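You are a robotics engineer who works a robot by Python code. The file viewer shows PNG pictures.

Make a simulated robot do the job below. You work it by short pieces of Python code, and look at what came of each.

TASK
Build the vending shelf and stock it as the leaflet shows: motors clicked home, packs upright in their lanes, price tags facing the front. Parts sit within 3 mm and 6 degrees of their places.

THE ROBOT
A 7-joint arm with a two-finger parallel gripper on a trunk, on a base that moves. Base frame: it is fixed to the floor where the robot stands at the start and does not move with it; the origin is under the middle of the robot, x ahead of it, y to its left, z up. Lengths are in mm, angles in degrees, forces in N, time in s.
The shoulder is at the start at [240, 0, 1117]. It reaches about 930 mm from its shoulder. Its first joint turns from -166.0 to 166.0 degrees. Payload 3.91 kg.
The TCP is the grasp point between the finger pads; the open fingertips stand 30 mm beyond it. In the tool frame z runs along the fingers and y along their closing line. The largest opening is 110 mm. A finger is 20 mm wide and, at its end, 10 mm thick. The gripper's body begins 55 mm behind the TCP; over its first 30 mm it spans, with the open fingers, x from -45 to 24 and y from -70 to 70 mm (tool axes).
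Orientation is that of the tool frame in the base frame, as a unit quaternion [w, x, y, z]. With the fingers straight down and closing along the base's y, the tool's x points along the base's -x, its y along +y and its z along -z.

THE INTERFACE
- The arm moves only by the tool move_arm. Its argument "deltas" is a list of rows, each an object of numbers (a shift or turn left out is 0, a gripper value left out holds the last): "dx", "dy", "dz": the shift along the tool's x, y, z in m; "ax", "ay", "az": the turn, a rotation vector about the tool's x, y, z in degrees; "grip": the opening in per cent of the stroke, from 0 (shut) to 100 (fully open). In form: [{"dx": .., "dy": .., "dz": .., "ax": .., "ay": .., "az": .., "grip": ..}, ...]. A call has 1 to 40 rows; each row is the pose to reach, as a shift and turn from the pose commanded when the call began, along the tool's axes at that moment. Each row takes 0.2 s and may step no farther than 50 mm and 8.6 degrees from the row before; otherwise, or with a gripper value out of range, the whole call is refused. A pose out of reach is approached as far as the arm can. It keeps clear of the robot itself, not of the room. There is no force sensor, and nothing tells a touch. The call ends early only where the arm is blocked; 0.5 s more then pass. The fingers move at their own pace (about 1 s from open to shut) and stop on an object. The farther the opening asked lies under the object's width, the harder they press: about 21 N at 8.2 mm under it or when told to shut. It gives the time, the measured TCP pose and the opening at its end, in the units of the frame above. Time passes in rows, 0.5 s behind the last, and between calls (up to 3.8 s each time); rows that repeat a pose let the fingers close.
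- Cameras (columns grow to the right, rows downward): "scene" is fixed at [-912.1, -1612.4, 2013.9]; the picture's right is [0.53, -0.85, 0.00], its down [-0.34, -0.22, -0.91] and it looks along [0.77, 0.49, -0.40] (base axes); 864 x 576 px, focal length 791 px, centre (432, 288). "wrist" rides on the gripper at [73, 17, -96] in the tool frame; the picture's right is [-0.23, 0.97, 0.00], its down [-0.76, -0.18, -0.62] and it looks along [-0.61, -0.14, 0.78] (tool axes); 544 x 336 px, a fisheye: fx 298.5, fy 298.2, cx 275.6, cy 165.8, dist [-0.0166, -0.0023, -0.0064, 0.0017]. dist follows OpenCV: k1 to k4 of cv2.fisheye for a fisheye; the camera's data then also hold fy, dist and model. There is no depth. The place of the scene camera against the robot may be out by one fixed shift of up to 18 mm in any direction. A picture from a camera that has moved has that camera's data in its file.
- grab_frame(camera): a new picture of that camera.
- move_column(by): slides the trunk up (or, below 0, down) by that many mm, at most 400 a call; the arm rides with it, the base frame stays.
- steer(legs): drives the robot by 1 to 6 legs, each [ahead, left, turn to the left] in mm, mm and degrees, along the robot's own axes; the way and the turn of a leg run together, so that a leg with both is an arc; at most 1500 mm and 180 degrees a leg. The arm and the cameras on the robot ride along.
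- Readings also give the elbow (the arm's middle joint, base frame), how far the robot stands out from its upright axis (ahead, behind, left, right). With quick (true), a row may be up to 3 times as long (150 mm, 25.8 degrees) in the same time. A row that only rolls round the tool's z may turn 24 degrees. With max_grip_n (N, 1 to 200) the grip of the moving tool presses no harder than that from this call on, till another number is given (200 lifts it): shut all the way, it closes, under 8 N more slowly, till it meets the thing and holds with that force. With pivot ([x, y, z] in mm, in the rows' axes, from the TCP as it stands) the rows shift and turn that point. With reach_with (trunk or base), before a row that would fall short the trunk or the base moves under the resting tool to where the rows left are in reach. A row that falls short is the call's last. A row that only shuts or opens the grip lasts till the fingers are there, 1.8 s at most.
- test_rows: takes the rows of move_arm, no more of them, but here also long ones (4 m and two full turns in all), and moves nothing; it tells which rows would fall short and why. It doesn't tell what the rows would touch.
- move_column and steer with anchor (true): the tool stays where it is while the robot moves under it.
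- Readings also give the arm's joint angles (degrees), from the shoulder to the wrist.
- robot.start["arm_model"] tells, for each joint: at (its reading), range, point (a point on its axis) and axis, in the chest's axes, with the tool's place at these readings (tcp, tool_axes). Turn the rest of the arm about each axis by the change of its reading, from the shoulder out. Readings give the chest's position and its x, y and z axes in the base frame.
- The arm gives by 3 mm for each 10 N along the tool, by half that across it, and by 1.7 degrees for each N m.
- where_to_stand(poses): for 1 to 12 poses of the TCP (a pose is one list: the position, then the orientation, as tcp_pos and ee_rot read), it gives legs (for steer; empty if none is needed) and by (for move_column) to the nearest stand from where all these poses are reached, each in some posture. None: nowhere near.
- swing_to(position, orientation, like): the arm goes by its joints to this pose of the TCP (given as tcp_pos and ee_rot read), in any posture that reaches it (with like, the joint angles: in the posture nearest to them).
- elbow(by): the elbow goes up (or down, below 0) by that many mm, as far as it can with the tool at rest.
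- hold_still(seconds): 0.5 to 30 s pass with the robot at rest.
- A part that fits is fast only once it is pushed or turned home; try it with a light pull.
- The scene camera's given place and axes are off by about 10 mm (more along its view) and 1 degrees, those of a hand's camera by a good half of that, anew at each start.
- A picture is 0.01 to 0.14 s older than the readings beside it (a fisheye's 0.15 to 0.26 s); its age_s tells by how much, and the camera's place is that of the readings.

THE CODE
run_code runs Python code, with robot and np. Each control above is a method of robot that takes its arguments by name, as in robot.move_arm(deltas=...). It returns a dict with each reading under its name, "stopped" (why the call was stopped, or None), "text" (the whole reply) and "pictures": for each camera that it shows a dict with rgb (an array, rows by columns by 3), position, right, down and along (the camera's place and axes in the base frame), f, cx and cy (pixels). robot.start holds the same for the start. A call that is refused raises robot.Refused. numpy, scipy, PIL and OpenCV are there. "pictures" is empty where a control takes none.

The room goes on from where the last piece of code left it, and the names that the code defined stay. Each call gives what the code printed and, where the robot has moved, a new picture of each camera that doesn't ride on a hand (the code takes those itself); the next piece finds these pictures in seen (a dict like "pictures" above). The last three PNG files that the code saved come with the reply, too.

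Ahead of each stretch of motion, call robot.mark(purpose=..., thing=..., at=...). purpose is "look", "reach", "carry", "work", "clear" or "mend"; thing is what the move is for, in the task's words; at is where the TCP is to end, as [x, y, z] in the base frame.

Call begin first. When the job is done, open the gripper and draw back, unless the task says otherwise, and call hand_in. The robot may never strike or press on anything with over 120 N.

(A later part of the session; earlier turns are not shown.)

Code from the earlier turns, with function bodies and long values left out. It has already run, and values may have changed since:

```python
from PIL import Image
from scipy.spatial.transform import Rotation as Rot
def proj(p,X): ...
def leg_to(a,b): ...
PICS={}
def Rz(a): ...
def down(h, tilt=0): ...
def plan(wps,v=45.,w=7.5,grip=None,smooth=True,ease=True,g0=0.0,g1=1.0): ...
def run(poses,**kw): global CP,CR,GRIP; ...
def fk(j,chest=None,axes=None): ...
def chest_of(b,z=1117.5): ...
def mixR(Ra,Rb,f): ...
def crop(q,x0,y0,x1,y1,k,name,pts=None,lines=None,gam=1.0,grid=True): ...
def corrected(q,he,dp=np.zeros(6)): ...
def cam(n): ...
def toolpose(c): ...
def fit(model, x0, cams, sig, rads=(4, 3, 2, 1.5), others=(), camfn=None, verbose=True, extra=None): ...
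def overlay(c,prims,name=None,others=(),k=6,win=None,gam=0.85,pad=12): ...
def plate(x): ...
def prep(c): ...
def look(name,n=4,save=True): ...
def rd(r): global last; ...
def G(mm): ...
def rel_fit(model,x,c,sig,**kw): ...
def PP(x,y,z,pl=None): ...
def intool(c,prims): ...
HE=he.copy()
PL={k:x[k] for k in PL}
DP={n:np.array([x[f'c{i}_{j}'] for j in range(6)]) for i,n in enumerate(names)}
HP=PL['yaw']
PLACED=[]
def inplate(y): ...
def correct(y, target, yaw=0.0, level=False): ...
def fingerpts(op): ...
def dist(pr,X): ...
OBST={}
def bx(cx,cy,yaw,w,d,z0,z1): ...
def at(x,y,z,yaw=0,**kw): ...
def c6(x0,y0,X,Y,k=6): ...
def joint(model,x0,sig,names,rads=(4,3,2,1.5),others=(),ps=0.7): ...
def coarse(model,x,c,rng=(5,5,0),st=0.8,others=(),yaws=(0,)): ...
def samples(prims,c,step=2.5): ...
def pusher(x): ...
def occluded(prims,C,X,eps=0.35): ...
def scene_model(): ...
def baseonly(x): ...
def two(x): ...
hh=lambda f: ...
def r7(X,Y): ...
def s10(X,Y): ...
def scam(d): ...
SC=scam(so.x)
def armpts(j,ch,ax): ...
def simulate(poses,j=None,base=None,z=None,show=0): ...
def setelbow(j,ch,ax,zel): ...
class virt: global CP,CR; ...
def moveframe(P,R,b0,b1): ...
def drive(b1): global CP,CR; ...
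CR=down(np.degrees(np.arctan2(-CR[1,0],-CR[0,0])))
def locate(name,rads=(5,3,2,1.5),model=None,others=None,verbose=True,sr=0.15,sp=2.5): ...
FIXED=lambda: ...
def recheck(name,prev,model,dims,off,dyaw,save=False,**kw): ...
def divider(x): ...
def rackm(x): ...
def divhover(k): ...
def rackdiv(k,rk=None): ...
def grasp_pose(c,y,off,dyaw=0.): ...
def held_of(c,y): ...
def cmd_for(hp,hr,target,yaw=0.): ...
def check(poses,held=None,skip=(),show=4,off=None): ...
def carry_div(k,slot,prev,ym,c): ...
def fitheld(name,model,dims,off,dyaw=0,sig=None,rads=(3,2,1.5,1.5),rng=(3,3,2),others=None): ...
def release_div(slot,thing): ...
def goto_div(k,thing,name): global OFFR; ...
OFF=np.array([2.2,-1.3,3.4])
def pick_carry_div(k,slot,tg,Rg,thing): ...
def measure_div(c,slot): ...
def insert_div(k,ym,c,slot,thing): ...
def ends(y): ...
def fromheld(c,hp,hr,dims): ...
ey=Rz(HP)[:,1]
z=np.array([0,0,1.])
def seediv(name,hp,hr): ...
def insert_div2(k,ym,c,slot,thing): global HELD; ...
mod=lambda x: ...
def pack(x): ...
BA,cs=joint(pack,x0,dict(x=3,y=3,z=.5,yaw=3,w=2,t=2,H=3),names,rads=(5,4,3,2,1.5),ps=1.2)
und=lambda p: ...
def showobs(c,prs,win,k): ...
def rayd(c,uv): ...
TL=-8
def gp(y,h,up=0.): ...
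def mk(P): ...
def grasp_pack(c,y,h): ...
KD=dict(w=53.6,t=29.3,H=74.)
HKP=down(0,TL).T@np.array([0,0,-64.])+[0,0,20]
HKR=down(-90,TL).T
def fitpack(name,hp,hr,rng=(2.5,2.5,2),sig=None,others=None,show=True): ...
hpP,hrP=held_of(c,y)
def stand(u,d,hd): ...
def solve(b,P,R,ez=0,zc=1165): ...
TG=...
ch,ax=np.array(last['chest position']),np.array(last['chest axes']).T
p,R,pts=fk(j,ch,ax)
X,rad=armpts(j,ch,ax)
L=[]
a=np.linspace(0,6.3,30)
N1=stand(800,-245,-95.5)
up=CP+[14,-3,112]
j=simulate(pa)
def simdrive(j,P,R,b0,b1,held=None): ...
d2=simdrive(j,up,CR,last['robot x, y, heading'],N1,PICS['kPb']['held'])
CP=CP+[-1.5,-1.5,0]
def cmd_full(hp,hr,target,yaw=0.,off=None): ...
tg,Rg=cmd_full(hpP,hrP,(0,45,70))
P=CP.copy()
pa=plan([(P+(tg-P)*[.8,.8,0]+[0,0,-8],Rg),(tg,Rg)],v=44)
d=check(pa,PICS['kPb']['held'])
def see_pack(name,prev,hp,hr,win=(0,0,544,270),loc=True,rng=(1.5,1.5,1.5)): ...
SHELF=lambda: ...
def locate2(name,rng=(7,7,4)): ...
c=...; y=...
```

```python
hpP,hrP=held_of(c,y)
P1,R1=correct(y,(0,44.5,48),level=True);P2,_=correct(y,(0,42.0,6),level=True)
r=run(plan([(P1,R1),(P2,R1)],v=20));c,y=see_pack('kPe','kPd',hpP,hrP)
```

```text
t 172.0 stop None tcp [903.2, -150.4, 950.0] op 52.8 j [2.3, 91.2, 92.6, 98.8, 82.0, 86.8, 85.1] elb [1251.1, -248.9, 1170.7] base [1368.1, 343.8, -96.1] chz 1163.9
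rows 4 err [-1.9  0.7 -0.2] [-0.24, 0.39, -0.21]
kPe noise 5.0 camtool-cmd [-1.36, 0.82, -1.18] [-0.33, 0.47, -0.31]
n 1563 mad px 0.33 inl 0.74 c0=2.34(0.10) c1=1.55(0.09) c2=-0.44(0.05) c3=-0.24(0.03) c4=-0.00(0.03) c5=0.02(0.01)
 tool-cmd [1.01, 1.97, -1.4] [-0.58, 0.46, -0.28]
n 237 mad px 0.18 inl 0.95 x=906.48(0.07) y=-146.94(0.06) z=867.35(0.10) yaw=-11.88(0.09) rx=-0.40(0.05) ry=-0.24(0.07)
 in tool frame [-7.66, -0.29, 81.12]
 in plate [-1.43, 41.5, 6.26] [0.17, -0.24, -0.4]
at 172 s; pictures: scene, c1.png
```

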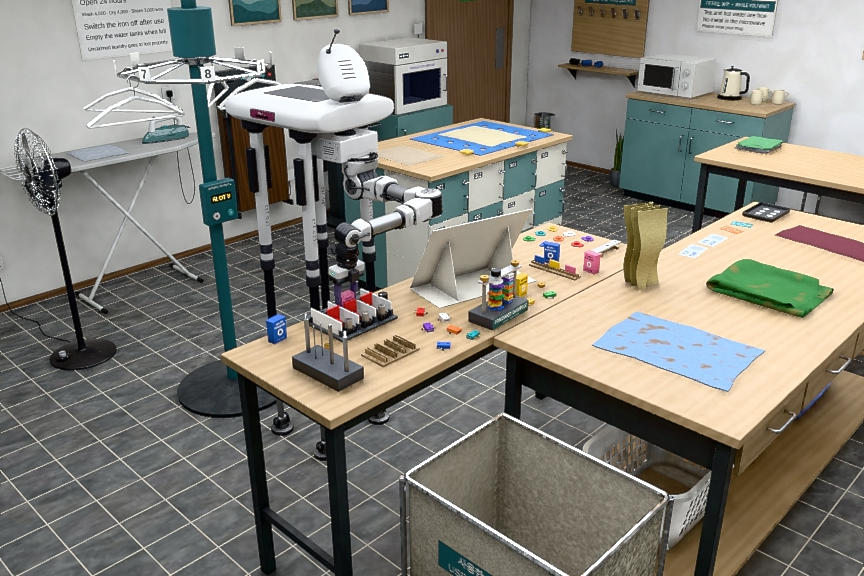

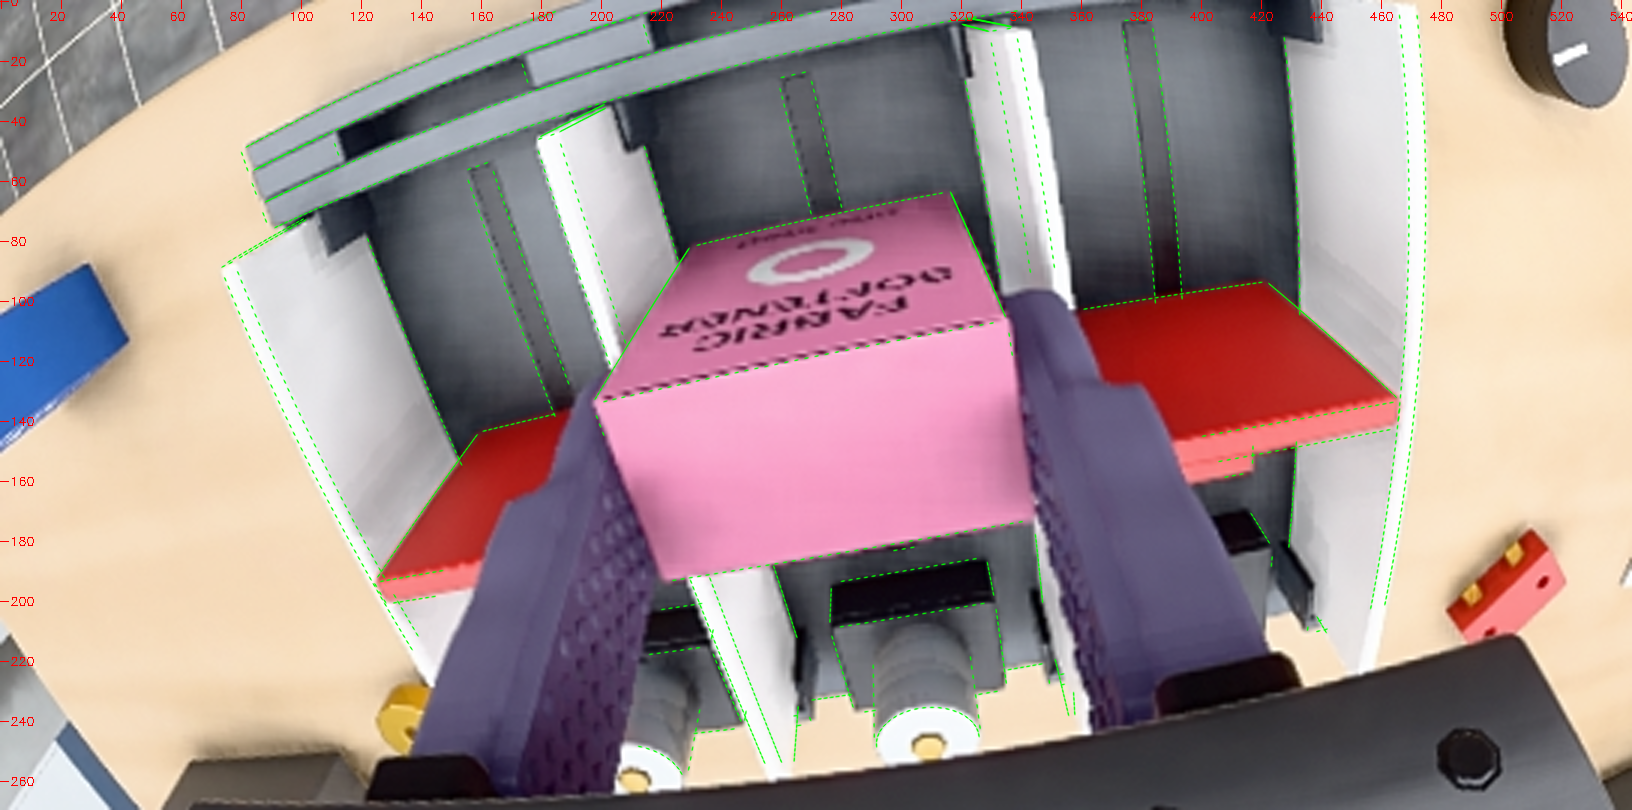

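```python
P1,R1=correct(y,(0.3,41.0,2.5),level=True);P2=P1-z*3.7
r=run([(P1,R1,None),(P2,R1,None)]);c,y=see_pack('kPf','kPe',hpP,hrP)
```

```text
t 172.6 stop None tcp [904.5, -150.2, 942.3] op 52.8 j [1.9, 90.6, 92.9, 98.6, 82.0, 86.4, 85.7] elb [1252.6, -248.0, 1166.9] base [1368.1, 343.7, -96.1] chz 1164.1
rows 2 err [-2.4  2.4 -0.4] [-0.12, 0.26, -0.04]
kPf noise 6.5 camtool-cmd [-0.69, 1.22, 0.95] [-0.18, 0.3, -0.2]
n 1604 mad px 0.31 inl 0.73 c0=1.94(0.09) c1=0.26(0.09) c2=0.23(0.04) c3=0.09(0.03) c4=-0.06(0.03) c5=0.10(0.01)
 tool-cmd [1.45, 1.57, 1.07] [-0.1, 0.23, -0.1]
n 237 mad px 0.17 inl 0.97 x=908.82(0.06) y=-147.70(0.07) z=862.14(0.11) yaw=-11.82(0.09) rx=0.44(0.06) ry=-0.21(0.07)
 in tool frame [-7.87, -0.26, 81.33]
 in plate [1.02, 41.24, 1.05] [0.23, -0.21, 0.44]
at 173 s; pictures: scene, c1.png
```

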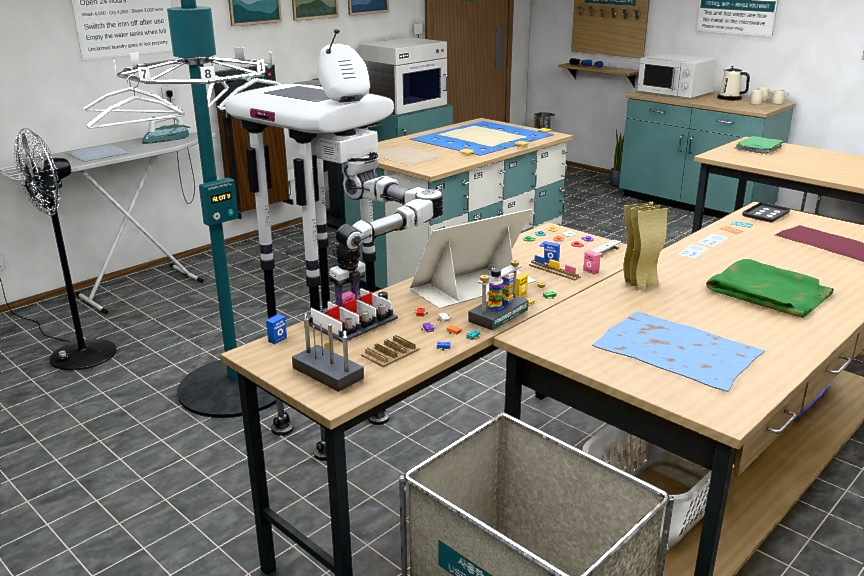

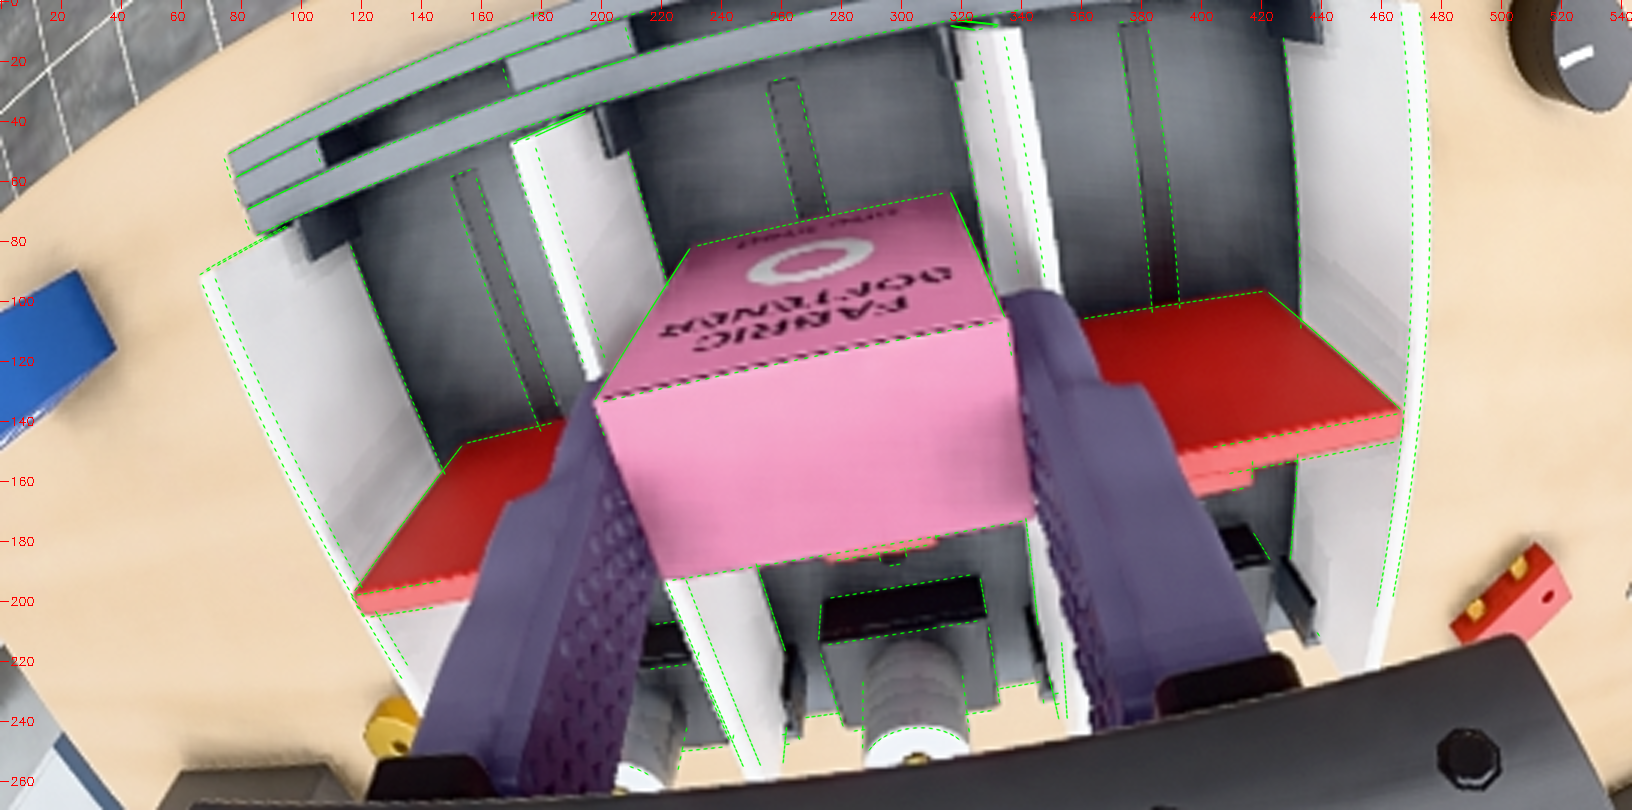

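```python
def release_pack(thing,name,y,dz=0.):
    robot.mark(purpose='clear',thing=thing,at=CP.round().tolist())
    r=run([(CP+z*dz,CR.copy(),G(58.5))])
    look(name,save=False);PICS[name]['held']=intool(prep(cam(name)),pack(dict(y,w=58,t=34)));c=locate2(name,rng=(4,4,3));PICS[name]['held']=None;c['held']=None
    y=fit(pack,y,[c],dict(x=1,y=1,z=1,yaw=1,rx=1,ry=.5),rads=(3,2,1.5),others=plate(PL)[1:]+sum(PLACED,[]));p,e=inplate(y);print(thing,p.round(1),e.round(1))
    PLACED.append(pack(at(p[0],p[1],0,e[0],**KD)));OBST[thing]=PLACED[-1];return p,e
p,e=release_pack('pink pack (back row)','kPg',y,-0.5)
BA=dict(BA,**KD);h=BA['yaw']-90;hov,Rh=gp(BA,h,34);hov=hov-np.array([1.5,2,-1]);P=CP.copy()
pa=plan([(P+z*32,None),(P+z*48+(hov-P)*[.25,.25,0],None),(hov+z*16+(P-hov)*[.12,.12,0],Rh),(hov,Rh)],v=42,grip=G(70),g0=0.35,g1=0.7)
d=check(pa);simulate(pa)
if d>1.5 and abs(p[0])<2:
    robot.mark(purpose='reach',thing='blue pack (back row)',at=(hov-z*34).round().tolist());r=run(pa);c=look('kBa')
```

```text
t 173.5 stop None tcp [904.3, -149.7, 943.9] op 59.0 j [1.8, 90.6, 92.9, 98.8, 82.1, 86.4, 85.6] elb [1255.3, -247.1, 1167.8] base [1368.1, 343.8, -96.1] chz 1164.0
rows 1 err [-2.6  2.9  1.7] [-0.19, 0.35, -0.03]
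kPg noise 8.1 camtool-cmd [0.61, 2.87, 3.1] [-0.23, 0.32, -0.26]
n 1461 mad px 0.29 inl 0.73 c0=0.98(0.11) c1=-0.26(0.09) c2=-1.74(0.05) c3=-0.14(0.03) c4=-0.01(0.03) c5=0.21(0.01)
 tool-cmd [1.79, 2.26, 1.49] [-0.38, 0.31, -0.05]
n 274 mad px 0.12 inl 0.95 x=908.45(0.06) y=-147.10(0.06) z=860.86(0.08) yaw=-11.96(0.08) rx=0.12(0.06) ry=-0.07(0.06)
pink pack (back row) [ 0.5 41.7 -0.2] [ 0.1 -0.1  0.1]
clear [(('pink pack (back row)', 'fing'), (0.3, 0)), (('puM', 'fing'), (5.7, 0)), (('puL', 'fing'), (6.4, 0)), (('puR', 'fing'), (10.2, 0))]
arm clear (49, 'leaflet', 0) err 0.0 jmin [ 1.6 91.4 89.6 47.9 78.3 88.  81.5] jmax [43.8 93.7 91.8 98.6 80.3 89.9 85.8]
at 174 s; pictures: scene
```

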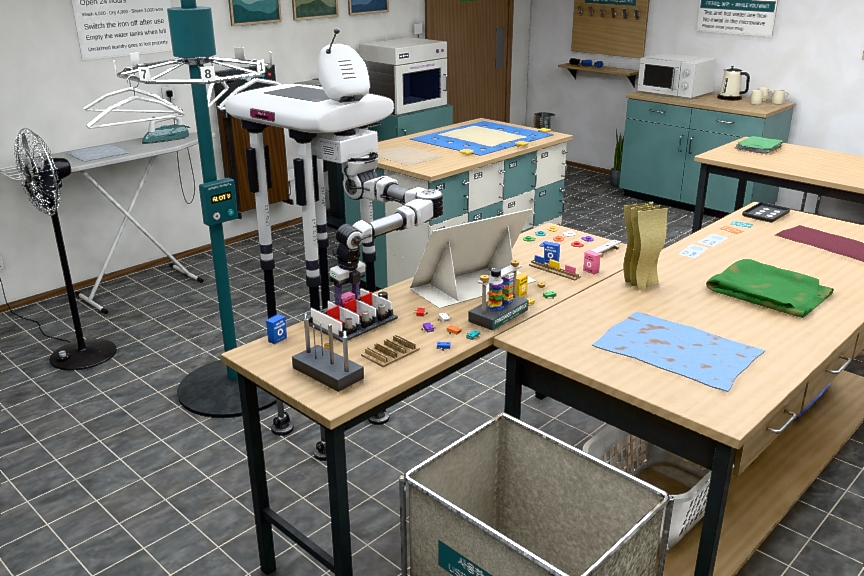

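```python
OFF=np.array([1.8,2.2,1.0])
def lift_then(wps,up=(12,34),v=42,**kw):
    P=CP.copy();pre=[(P+z*u,CR.copy(),None) for u in up]
    with virt(P+z*up[-1],CR): rest=plan(wps,v=v,**kw)
    return pre+rest
pa=lift_then([(P+z*56+(hov-P)*[.06,.06,0],None),(P+z*62+(hov-P)*[.3,.3,0],None),(hov+z*20+(P-hov)*[.12,.12,0],Rh),(hov,Rh)],grip=G(70),g0=0.1,g1=0.6)
d=check(pa);simulate(pa)
if d>1.5:
    robot.mark(purpose='reach',thing='blue pack (back row)',at=(hov-z*34).round().tolist());r=run(pa);c=look('kBa',save=False)
    x=coarse(pack,BA,c,(7,7,4),0.7,yaws=(-3,-1.5,0,1.5,3));y=rel_fit(pack,x,c,dict(x=2,y=2,z=2,yaw=2),rads=(3,2,1.5))
    tg,Rg=grasp_pack(c,y,y['yaw']-90);print(tg-CP);overlay(c,pack(y),'c1',k=3,win=(0,0,544,270))
```

```text
clear [(('pink pack (back row)', 'fing'), (1.4, 1)), (('div-35', 'fing'), (7.1, 0)), (('div35', 'fing'), (7.3, 0)), (('puM', 'fing'), (8.2, 0))]
arm clear (47, 'leaflet', 0) err 0.0 jmin [ 1.5 91.3 88.5 47.9 77.2 87.4 81.7] jmax [43.8 94.8 92.1 98.6 81.  90.9 85.9]
at 174 s; pictures: none, as the robot has not moved
```

```python
robot.mark(purpose='reach',thing='blue pack (back row)',at=(hov-z*34).round().tolist());r=run(pa);c=look('kBa',save=False)
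x=coarse(pack,BA,c,(7,7,4),0.7,yaws=(-3,-1.5,0,1.5,3));y=rel_fit(pack,x,c,dict(x=2,y=2,z=2,yaw=2),rads=(3,2,1.5))
tg,Rg=grasp_pack(c,y,y['yaw']-90);print(tg-CP);overlay(c,pack(y)+PLACED[-1],'c1',k=3,win=(0,0,544,270))
```

```text
t 176.1 stop None tcp [679.5, -55.4, 968.3] op 69.5 j [43.9, 91.6, 92.2, 48.3, 79.7, 88.6, 85.1] elb [1040.5, -99.6, 1174.1] base [1368.1, 343.8, -96.1] chz 1163.9
rows 10 err [-1.3  1.6  0.9] [-0.37, 0.09, -0.23]
kBa noise 3.1 camtool-cmd [0.21, 1.57, -0.28] [-0.43, 0.18, -0.35]
n 218 mad px 0.17 inl 0.97 x=679.54(0.03) y=-50.68(0.04) z=848.47(0.13) yaw=-3.24(0.10)
 in tool frame [-11.02, -1.45, 118.21]
[ -1.6   1.9 -34.8]
at 176 s; pictures: scene, c1.png
```

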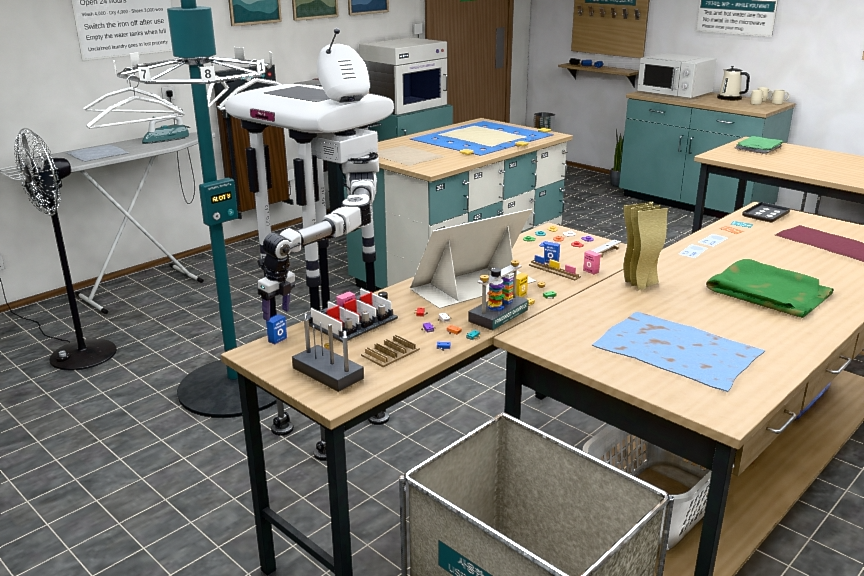

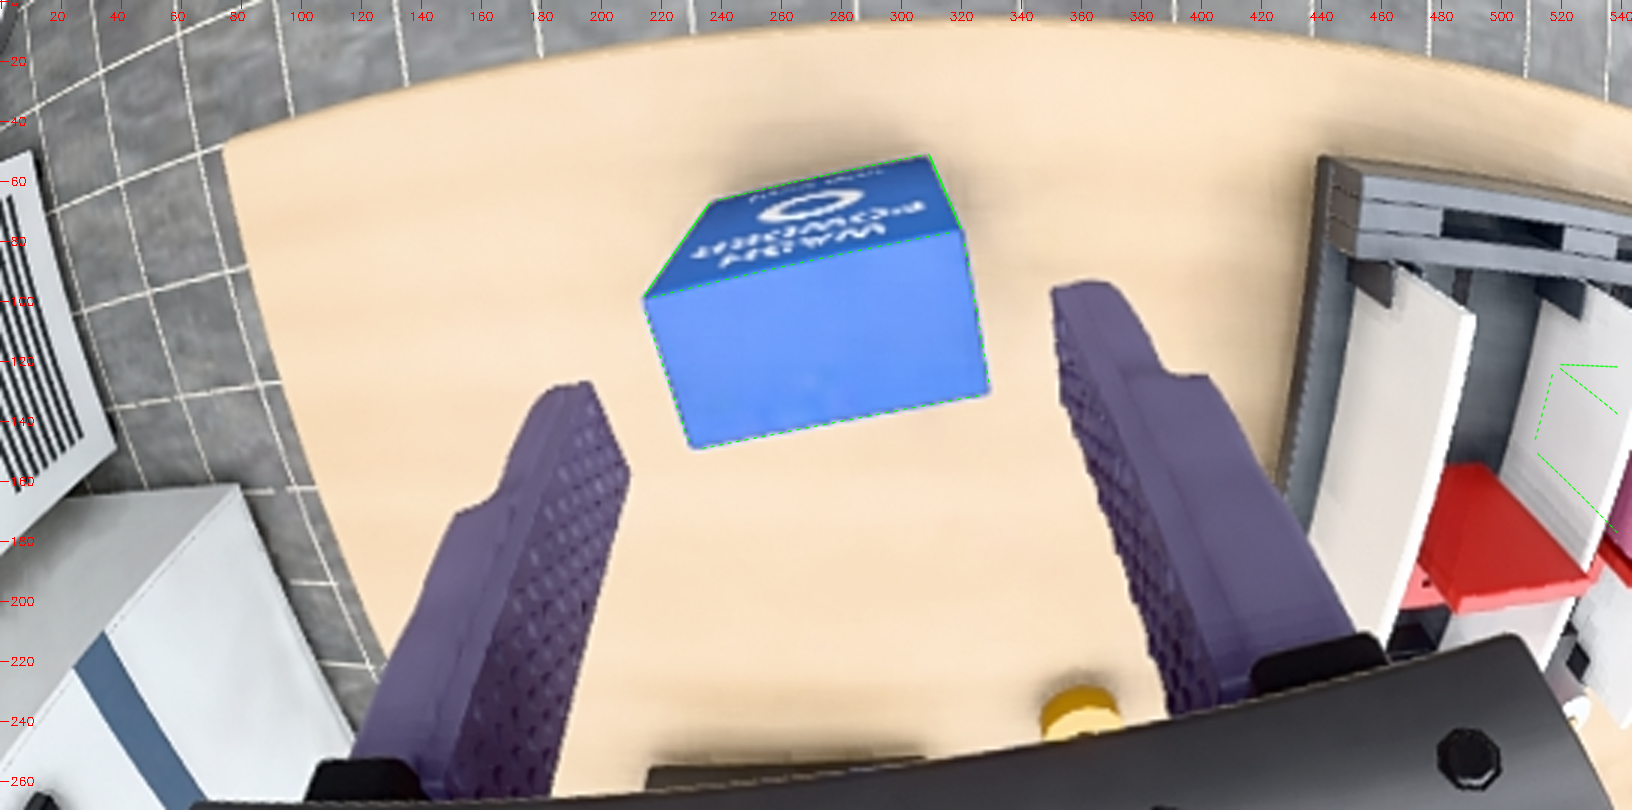

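```python
def grip_pack(tg,Rg,name,others=()):
    r=run(plan([(tg+z*1.0,Rg)],v=18,grip=G(64))+[(tg+z*1.0,Rg,G(43))]);look(name,save=False)
    c,y=fitpack(name,HKP,HKR,rng=(3,3,3),others=list(others));hp,hr=held_of(c,y);return r,hp,hr
r,hp,hr=grip_pack(tg,Rg,'kBb');OBST.pop('blueA',None)
tg,Rg=cmd_full(hp,hr,(70,45,67));P=CP.copy();top=tg[2]+24
def at_f(P,Q,f,zz,dv=(0,0,0)): return np.r_[(P+(Q-P)*f)[:2],zz]+dv
pa=plan([(P+z*35,None),(at_f(P,tg,.15,top-22,ey*5),mixR(CR,Rg,.3)),(at_f(P,tg,.45,top,ey*12),mixR(CR,Rg,.8)),(at_f(P,tg,.93,top-3,ey*4),Rg),(tg,Rg)],v=42)
d=check(pa,PICS['kBb']['held']);simulate(pa)
if d>6 and 50<r['opening']<55:
    robot.mark(purpose='carry',thing='blue pack (back row)',at=(tg-z*67).round().tolist())
    r=run(pa);c,y=see_pack('kBc','kBb',hp,hr)
```

```text
t 178.0 stop None tcp [678.5, -51.3, 934.0] op 52.4 j [44.5, 88.9, 93.1, 47.3, 80.4, 86.3, 85.5] elb [1040.2, -95.4, 1153.2] base [1368.1, 343.8, -96.1] chz 1163.9
rows 4 err [-0.7  3.7  0.4] [-0.15, 0.23, -0.19]
kBb noise 6.3 camtool-cmd [0.78, 2.99, 0.05] [-0.13, 0.17, -0.22]
n 226 mad px 0.2 inl 0.81 x=679.77(0.06) y=-51.33(0.05) z=847.90(0.12) yaw=-2.47(0.09) rx=-0.15(0.06) ry=0.01(0.07)
 in tool frame [-11.69, -0.22, 84.91]
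 in plate [-243.11, 87.67, -13.19] [9.58, 0.01, -0.15]
clear [(('puL', 'held'), (8.4, 10)), (('pink pack (back row)', 'held'), (8.5, 10)), (('puM', 'held'), (19.0, 10)), (('div105', 'held'), (20.1, 10))]
arm clear (66, 'leaflet', 6) err 0.0 jmin [-9.5 90.3 84.4 47.  73.7 87.9 80.4] jmax [ 44.3  97.2  92.4 108.9  79.7  92.8  86. ]
t 180.7 stop None tcp [973.6, -159.1, 1010.9] op 52.4 j [-9.0, 94.7, 85.7, 109.0, 76.1, 91.9, 85.8] elb [1321.4, -256.8, 1195.2] base [1368.0, 343.8, -96.1] chz 1163.9
rows 11 err [-1.7  2.5 -1.9] [-0.27, 0.15, -0.39]
kBc noise 2.8 camtool-cmd [-1.39, 2.32, -0.11] [-0.24, 0.2, -0.46]
n 1358 mad px 0.31 inl 0.79 c0=1.16(0.15) c1=1.64(0.15) c2=-1.15(0.11) c3=-0.25(0.04) c4=-0.17(0.04) c5=0.34(0.02)
 tool-cmd [0.35, 3.38, -1.12] [-0.49, 0.03, -0.12]
n 229 mad px 0.29 inl 0.83 x=975.96(0.07) y=-157.72(0.06) z=926.53(0.13) yaw=-11.77(0.10) rx=-0.39(0.06) ry=-0.39(0.07)
 in tool frame [-11.27, 0.11, 84.39]
 in plate [68.77, 45.46, 65.45] [0.28, -0.39, -0.39]
at 181 s; pictures: scene, c1.png
```

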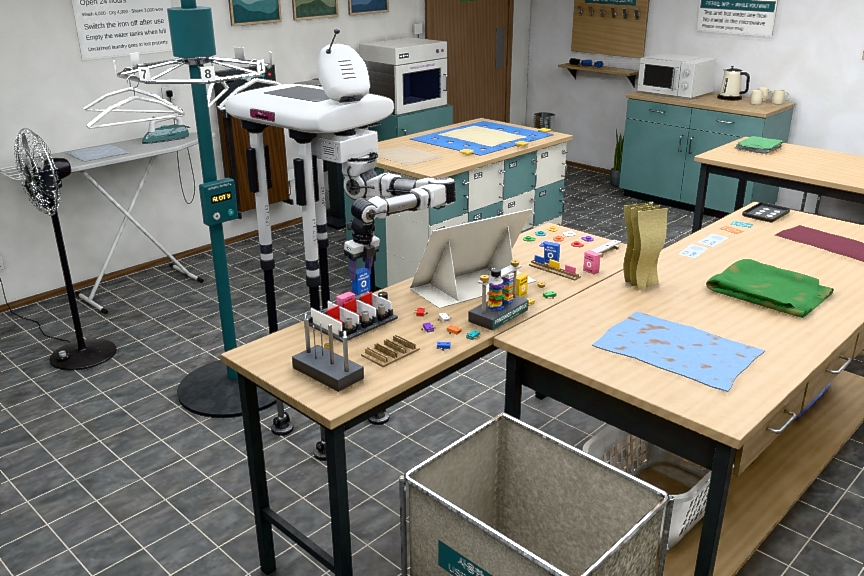

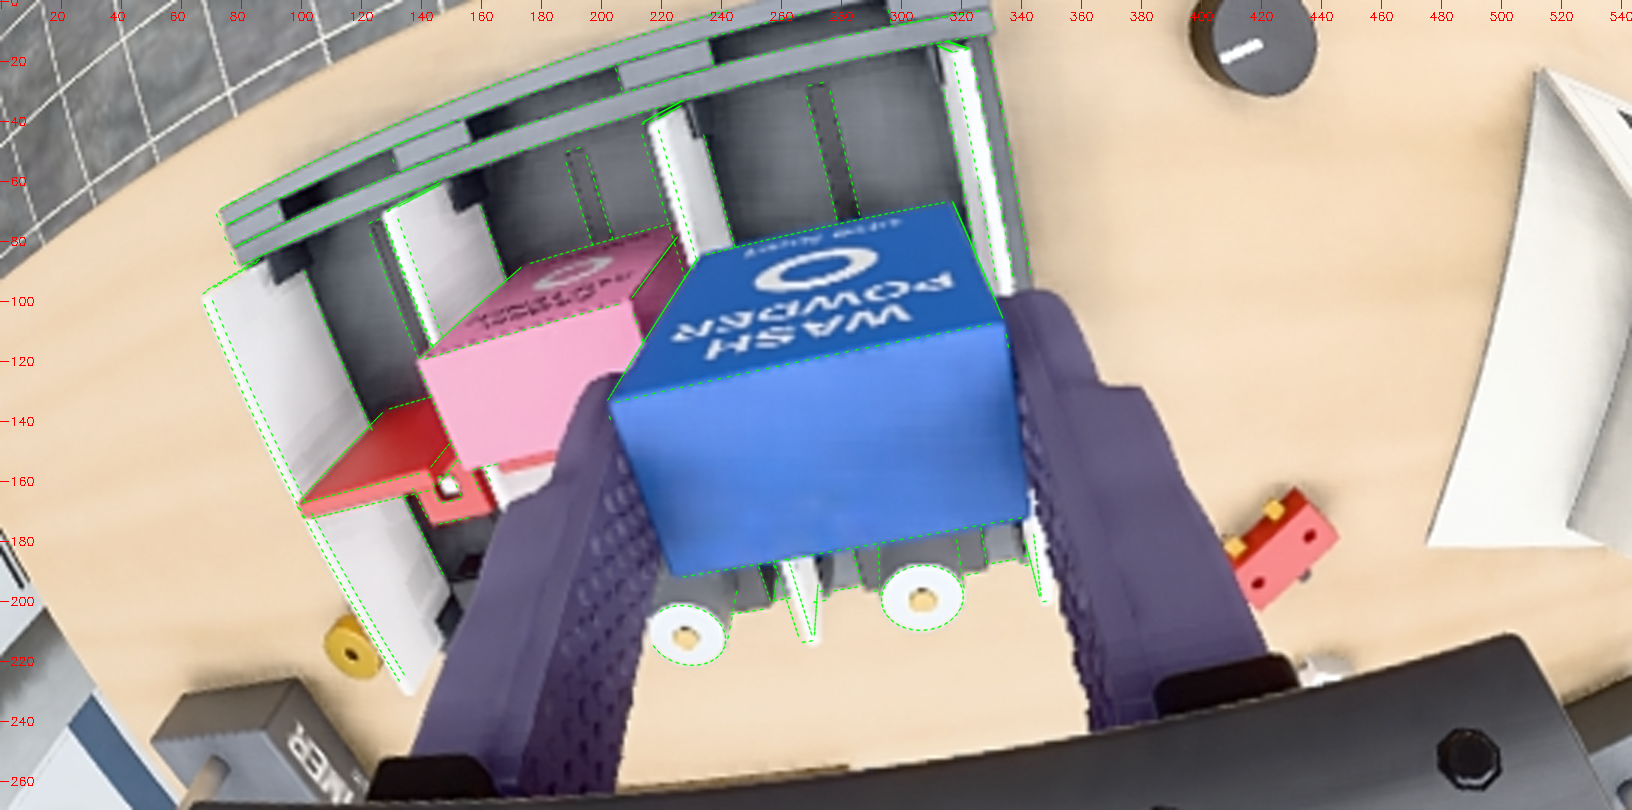

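```python
def set_back(c,y,X,n):
    hp,hr=held_of(c,y)
    P1,R1=correct(y,(X+.3,44.5,48),level=True);P2,_=correct(y,(X+.3,42.0,6),level=True)
    r=run(plan([(P1,R1),(P2,R1)],v=20));c,y=see_pack(n+'e',n+'c',hp,hr);p,e=inplate(y)
    if abs(p[2]-6)>4 or np.abs(e).max()>1.5: return None
    P1,R1=correct(y,(X,40.9,2.5),level=True);P2=P1-z*4
    r=run([(P1,R1,None),(P2,R1,None)]);c,y=see_pack(n+'f',n+'e',hp,hr);return y
y=set_back(c,y,70,'kB')
```

```text
t 181.8 stop None tcp [974.1, -164.8, 953.1] op 52.4 j [-9.5, 90.4, 91.4, 109.0, 81.6, 87.7, 87.1] elb [1324.8, -257.8, 1166.9] base [1368.1, 343.8, -96.1] chz 1164.0
rows 4 err [-2.4  1.2 -0.2] [-0.38, 0.13, -0.08]
kBe noise 4.8 camtool-cmd [-2.6, 1.16, 0.57] [-0.39, 0.08, -0.13]
n 1585 mad px 0.35 inl 0.76 c0=2.58(0.09) c1=1.32(0.08) c2=-0.55(0.07) c3=-0.14(0.02) c4=-0.09(0.03) c5=0.26(0.01)
 tool-cmd [0.36, 2.12, 0.1] [-0.53, -0.02, 0.12]
n 228 mad px 0.22 inl 0.85 x=976.78(0.07) y=-162.86(0.07) z=868.29(0.13) yaw=-11.84(0.10) rx=-0.12(0.07) ry=0.01(0.08)
 in tool frame [-11.39, 0.11, 84.37]
 in plate [70.64, 40.6, 7.2] [0.21, 0.01, -0.12]
t 182.6 stop None tcp [973.1, -164.5, 945.8] op 52.4 j [-9.4, 89.9, 92.0, 108.9, 82.3, 87.2, 87.6] elb [1321.6, -255.9, 1160.4] base [1368.1, 343.8, -96.1] chz 1164.1
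rows 2 err [-2.8  1.2  1.2] [-0.56, 0.28, -0.11]
kBf noise 9.2 camtool-cmd [-3.15, 1.1, 1.97] [-0.52, 0.27, -0.34]
n 1552 mad px 0.35 inl 0.77 c0=4.01(0.09) c1=-0.01(0.07) c2=-0.21(0.07) c3=0.20(0.02) c4=0.09(0.03) c5=0.19(0.01)
 tool-cmd [0.88, 1.31, 1.63] [-0.33, 0.36, -0.15]
n 228 mad px 0.2 inl 0.88 x=976.26(0.08) y=-162.91(0.06) z=861.19(0.12) yaw=-12.34(0.09) rx=0.12(0.06) ry=0.35(0.08)
 in tool frame [-11.34, 0.18, 84.31]
 in plate [70.14, 40.44, 0.1] [-0.29, 0.35, 0.12]
at 183 s; pictures: scene, c1.png
```

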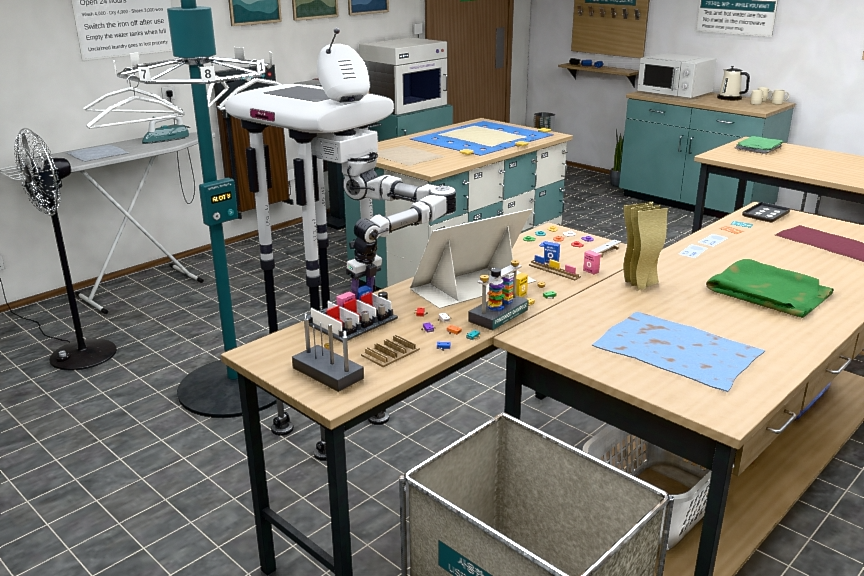

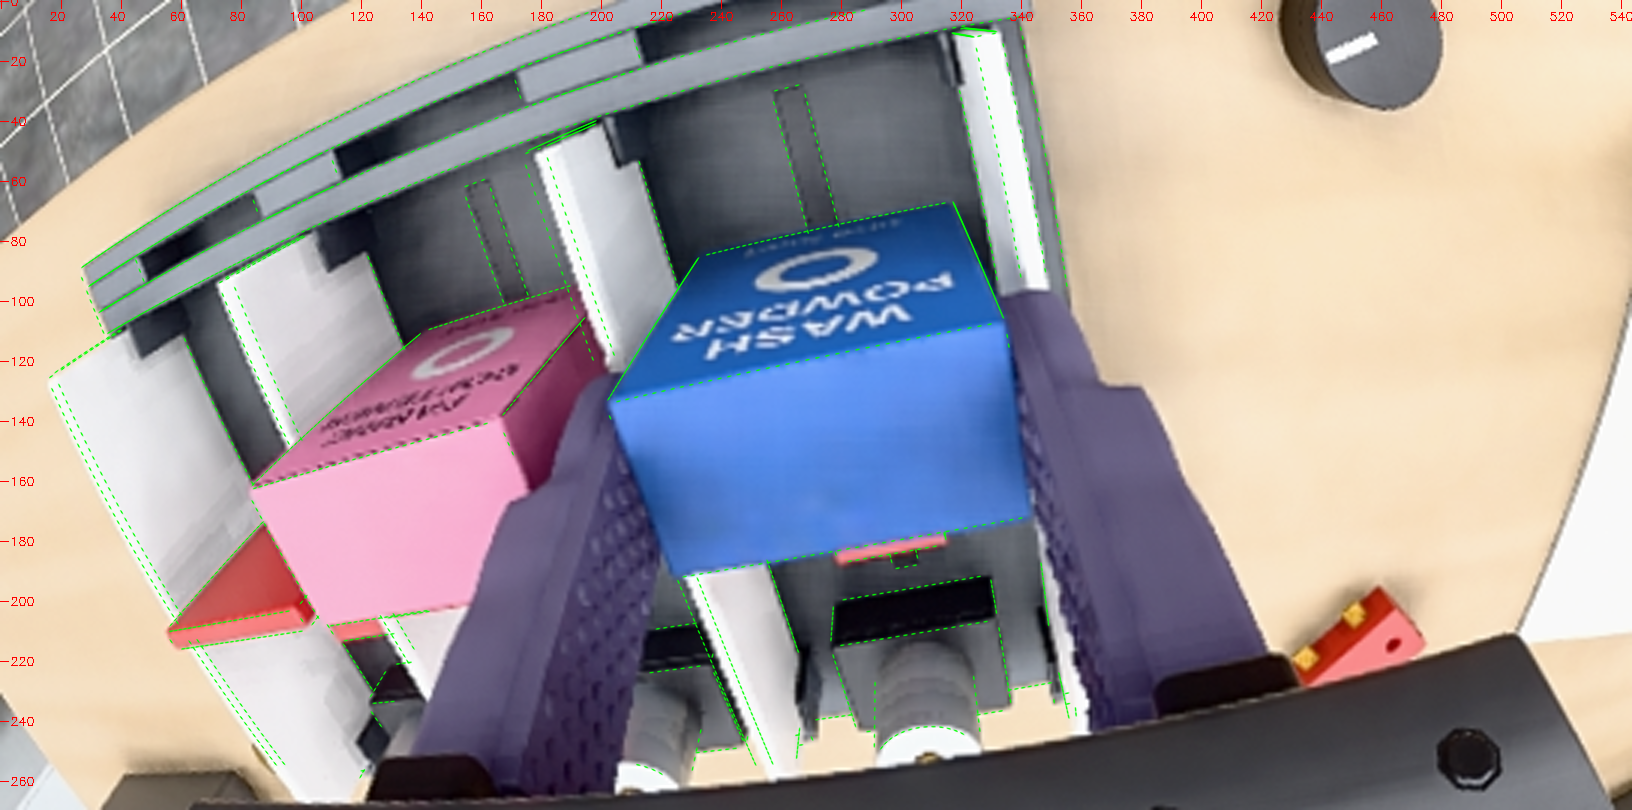

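```python
p,e=release_pack('blue pack (back row)','kBg',y,0.3)
TG.update(pinkB=((1708,-675,933),-10,8),pinkB2=((1708,-675,933),170,-8),blueB=((1716,-519,933),-18,0),Yback=(PP(-70,41,84),-102,TL),Pfront=(PP(0,74,84),-102,8),Yfront=(PP(-70,74,84),-102,-15))
for u,d in((985,-195),(1000,-200),(990,-185)):
    b=stand(u,d,-96);print('stand',u,d,b)
    for k in('Yback','Yfront','Pfront','Bfront','Ytag','yelF-','yelB-','blueB','pinkB','pinkB2','tagP'):
        P,h,t=TG[k];print(' ',k,*solve(b,np.array(P,float),down(h,t),-5))
```

```text
t 183.4 stop None tcp [973.8, -163.4, 944.3] op 58.9 j [-9.4, 89.9, 92.1, 108.9, 82.3, 87.2, 87.5] elb [1321.6, -255.9, 1160.4] base [1368.1, 343.8, -96.1] chz 1163.9
rows 1 err [-2.1  2.3 -0.6] [-0.56, 0.28, -0.11]
kBg noise 5.6 camtool-cmd [-1.47, 1.4, 1.42] [-0.53, 0.15, -0.16]
n 1566 mad px 0.36 inl 0.75 c0=1.69(0.10) c1=0.35(0.07) c2=-1.55(0.08) c3=-0.10(0.02) c4=-0.05(0.03) c5=0.26(0.01)
 tool-cmd [0.53, 1.44, -0.06] [-0.63, 0.1, 0.1]
n 266 mad px 0.15 inl 0.95 x=976.30(0.07) y=-162.97(0.06) z=861.20(0.08) yaw=-12.40(0.08) rx=-0.42(0.05) ry=-0.02(0.07)
blue pack (back row) [70.2 40.4  0.1] [-0.4 -0.  -0.4]
stand 985 -195 [1540.4  258.9  -96. ]
  Yback [51. 89. 93. 37. 80. 89. 99.] 0.0 (103, 'leaflet') [ 704.   32. 1160.]
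  Yfront [50. 90. 94. 39. 72. 89. 97.] 0.0 (100, 'leaflet') [ 706.   35. 1160.]
  Pfront [35. 89. 92. 78. 98. 90. 73.] 0.0 (55, 'leaflet') [ 777.  101. 1160.]
  Bfront [22. 89. 92. 88. 83. 86. 77.] 0.0 (38, 'leaflet') [ 850.  140. 1160.]
  Ytag [ 49.  90. 101.  50.  75.  82.  89.] 0.0 (95, 'leaflet') [ 711.   41. 1160.]
  yelF- [-92.  90.  95. 124.  88.  92. 142.] 0.0 (128, 'leaflet') [1347. -204. 1160.]
  yelB- [-30.  90.  94.  75.  85.  92. 146.] 0.0 (-24, 'leaflet') [1165.  119. 1160.]
  blueB [-69.  90.  93.  86.  90.  87.  86.] 0.0 (116, 'leaflet') [1323.  -65. 1160.]
  pinkB [-36.  90.  98.  33.  91.  85.  96.] 0.0 (84, 'leaflet') [1196.   99. 1160.]
  pinkB2 [-36.  90.  98.  33.  91.  85. -84.] 0.0 (84, 'leaflet') [1196.   99. 1160.]
  tagP [-47.  90. 101.  61.  84.  80. -97.] 0.0 (75, 'leaflet') [1250.   51. 1160.]
stand 1000 -200 [1556.1  260.9  -96. ]
  Yback [ 59.  90.  97.  20.  75.  90. 107.] 0.0 (147, 'leaflet') [ 688.  -18. 1160.]
  Yfront [ 57.  90.  98.  26.  68.  90. 104.] 0.0 (136, 'leaflet') [ 695.   -6. 1160.]
  Pfront [37. 89. 92. 73. 98. 90. 76.] 0.0 (68, 'leaflet') [ 780.   87. 1160.]
  Bfront [24. 89. 92. 84. 83. 86. 78.] 0.0 (47, 'leaflet') [ 851.  129. 1160.]
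  Ytag [ 53.  90. 103.  41.  72.  82.  93.] 0.0 (118, 'leaflet') [ 709.   14. 1160.]
  yelF- [-90.  90.  95. 125.  88.  92. 139.] 0.0 (128, 'leaflet') [1362. -198. 1160.]
  yelB- [-28.  90.  94.  74.  85.  92. 145.] 0.0 (-24, 'leaflet') [1168.  121. 1160.]
  blueB [-68.  90.  93.  87.  90.  87.  84.] 0.0 (116, 'leaflet') [1335.  -63. 1160.]
  pinkB [-35.  90.  98.  34.  92.  85.  94.] 0.0 (88, 'vase') [1207.   97. 1160.]
  pinkB2 [-35.  90.  98.  34.  92.  85. -86.] 0.0 (88, 'vase') [1207.   97. 1160.]
  tagP [-46.  90. 101.  62.  84.  80. -99.] 0.0 (78, 'leaflet') [1260.   52. 1160.]
stand 990 -185 [1543.4  248.1  -96. ]
  Yback [52. 89. 93. 36. 80. 89. 98.] 0.0 (98, 'leaflet') [ 705.   37. 1160.]
  Yfront [51. 90. 94. 39. 72. 89. 96.] 0.0 (96, 'leaflet') [ 707.   40. 1160.]
  Pfront [36. 89. 92. 77. 98. 91. 72.] 0.0 (51, 'leaflet') [ 776.  106. 1160.]
  Bfront [23. 89. 92. 88. 83. 86. 76.] 0.0 (31, 'leaflet') [ 848.  148. 1160.]
  Ytag [ 50.  90. 101.  49.  75.  82.  88.] 0.0 (91, 'leaflet') [ 711.   45. 1160.]
  yelF- [-93.  90.  95. 126.  88.  92. 141.] 0.0 (128, 'leaflet') [1352. -202. 1160.]
  yelB- [-31.  90.  94.  78.  85.  92. 144.] 0.0 (-23, 'leaflet') [1175.  126. 1160.]
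  blueB [-71.  90.  93.  89.  90.  87.  84.] 0.0 (116, 'leaflet') [1331.  -64. 1160.]
  pinkB [-40.  90.  96.  41.  93.  85.  92.] 0.0 (88, 'vase') [1221.   94. 1160.]
  pinkB2 [-40.  90.  96.  41.  93.  85. -88.] 0.0 (88, 'vase') [1220.   94. 1160.]
  tagP [ -49.   90.  101.   65.   85.   80. -100.] 0.0 (78, 'leaflet') [1263.   52. 1160.]
at 183 s; pictures: scene
```

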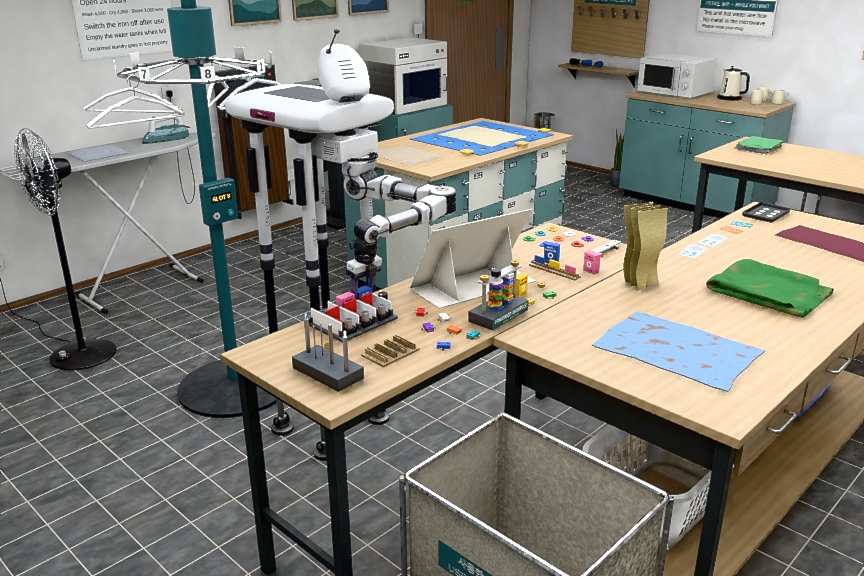

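```python
FAR={'yelF':(1676,-316,0),'yelB':(1381,-548,-17),'blueB':(1716,-519,-108),'pinkB':(1708,-675,-100)}
FAR={k:dict(KD,x=float(v[0]),y=float(v[1]),z=848.5,yaw=float(v[2])) for k,v in FAR.items()}
for n in('l1','f0','pCa','pCb'):
    c=prep(cam(n));print(n,c['position'].round(),{k:proj(c,np.array([[v['x'],v['y'],886.]]))[0].round().tolist() for k,v in FAR.items()})
prs=sum([pack(v) for v in FAR.values()],[])+OBST['tags']
Image.fromarray(showobs(cam('f0'),prs,(0,0,544,300),3)).save('c1.png');Image.fromarray(showobs(cam('pCa'),prs,(0,0,544,300),3)).save('c2.png')
Image.fromarray(showobs(dict(SC,rgb=seen['scene']['rgb']),prs+OBST['example'],(460,215,630,335),9)).save('c3.png')
```

```text
l1 [1496.  -91. 1174.] {'yelF': [525.0, 49.0], 'yelB': [326.0, 137.0], 'blueB': [506.0, 140.0], 'pinkB': [478.0, 178.0]}
f0 [1304. -372. 1293.] {'yelF': [260.0, 185.0], 'yelB': [140.0, 2.0], 'blueB': [155.0, 181.0], 'pinkB': [87.0, 164.0]}
pCa [1649. -351. 1011.] {'yelF': [384.0, -43.0], 'yelB': [-86.0, 52.0], 'blueB': [190.0, 241.0], 'pinkB': [120.0, 293.0]}
pCb [1645. -354.  972.] {'yelF': [441.0, -15.0], 'yelB': [-116.0, 20.0], 'blueB': [145.0, 277.0], 'pinkB': [71.0, 305.0]}
at 183 s; pictures: c1.png, c2.png, c3.png
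```

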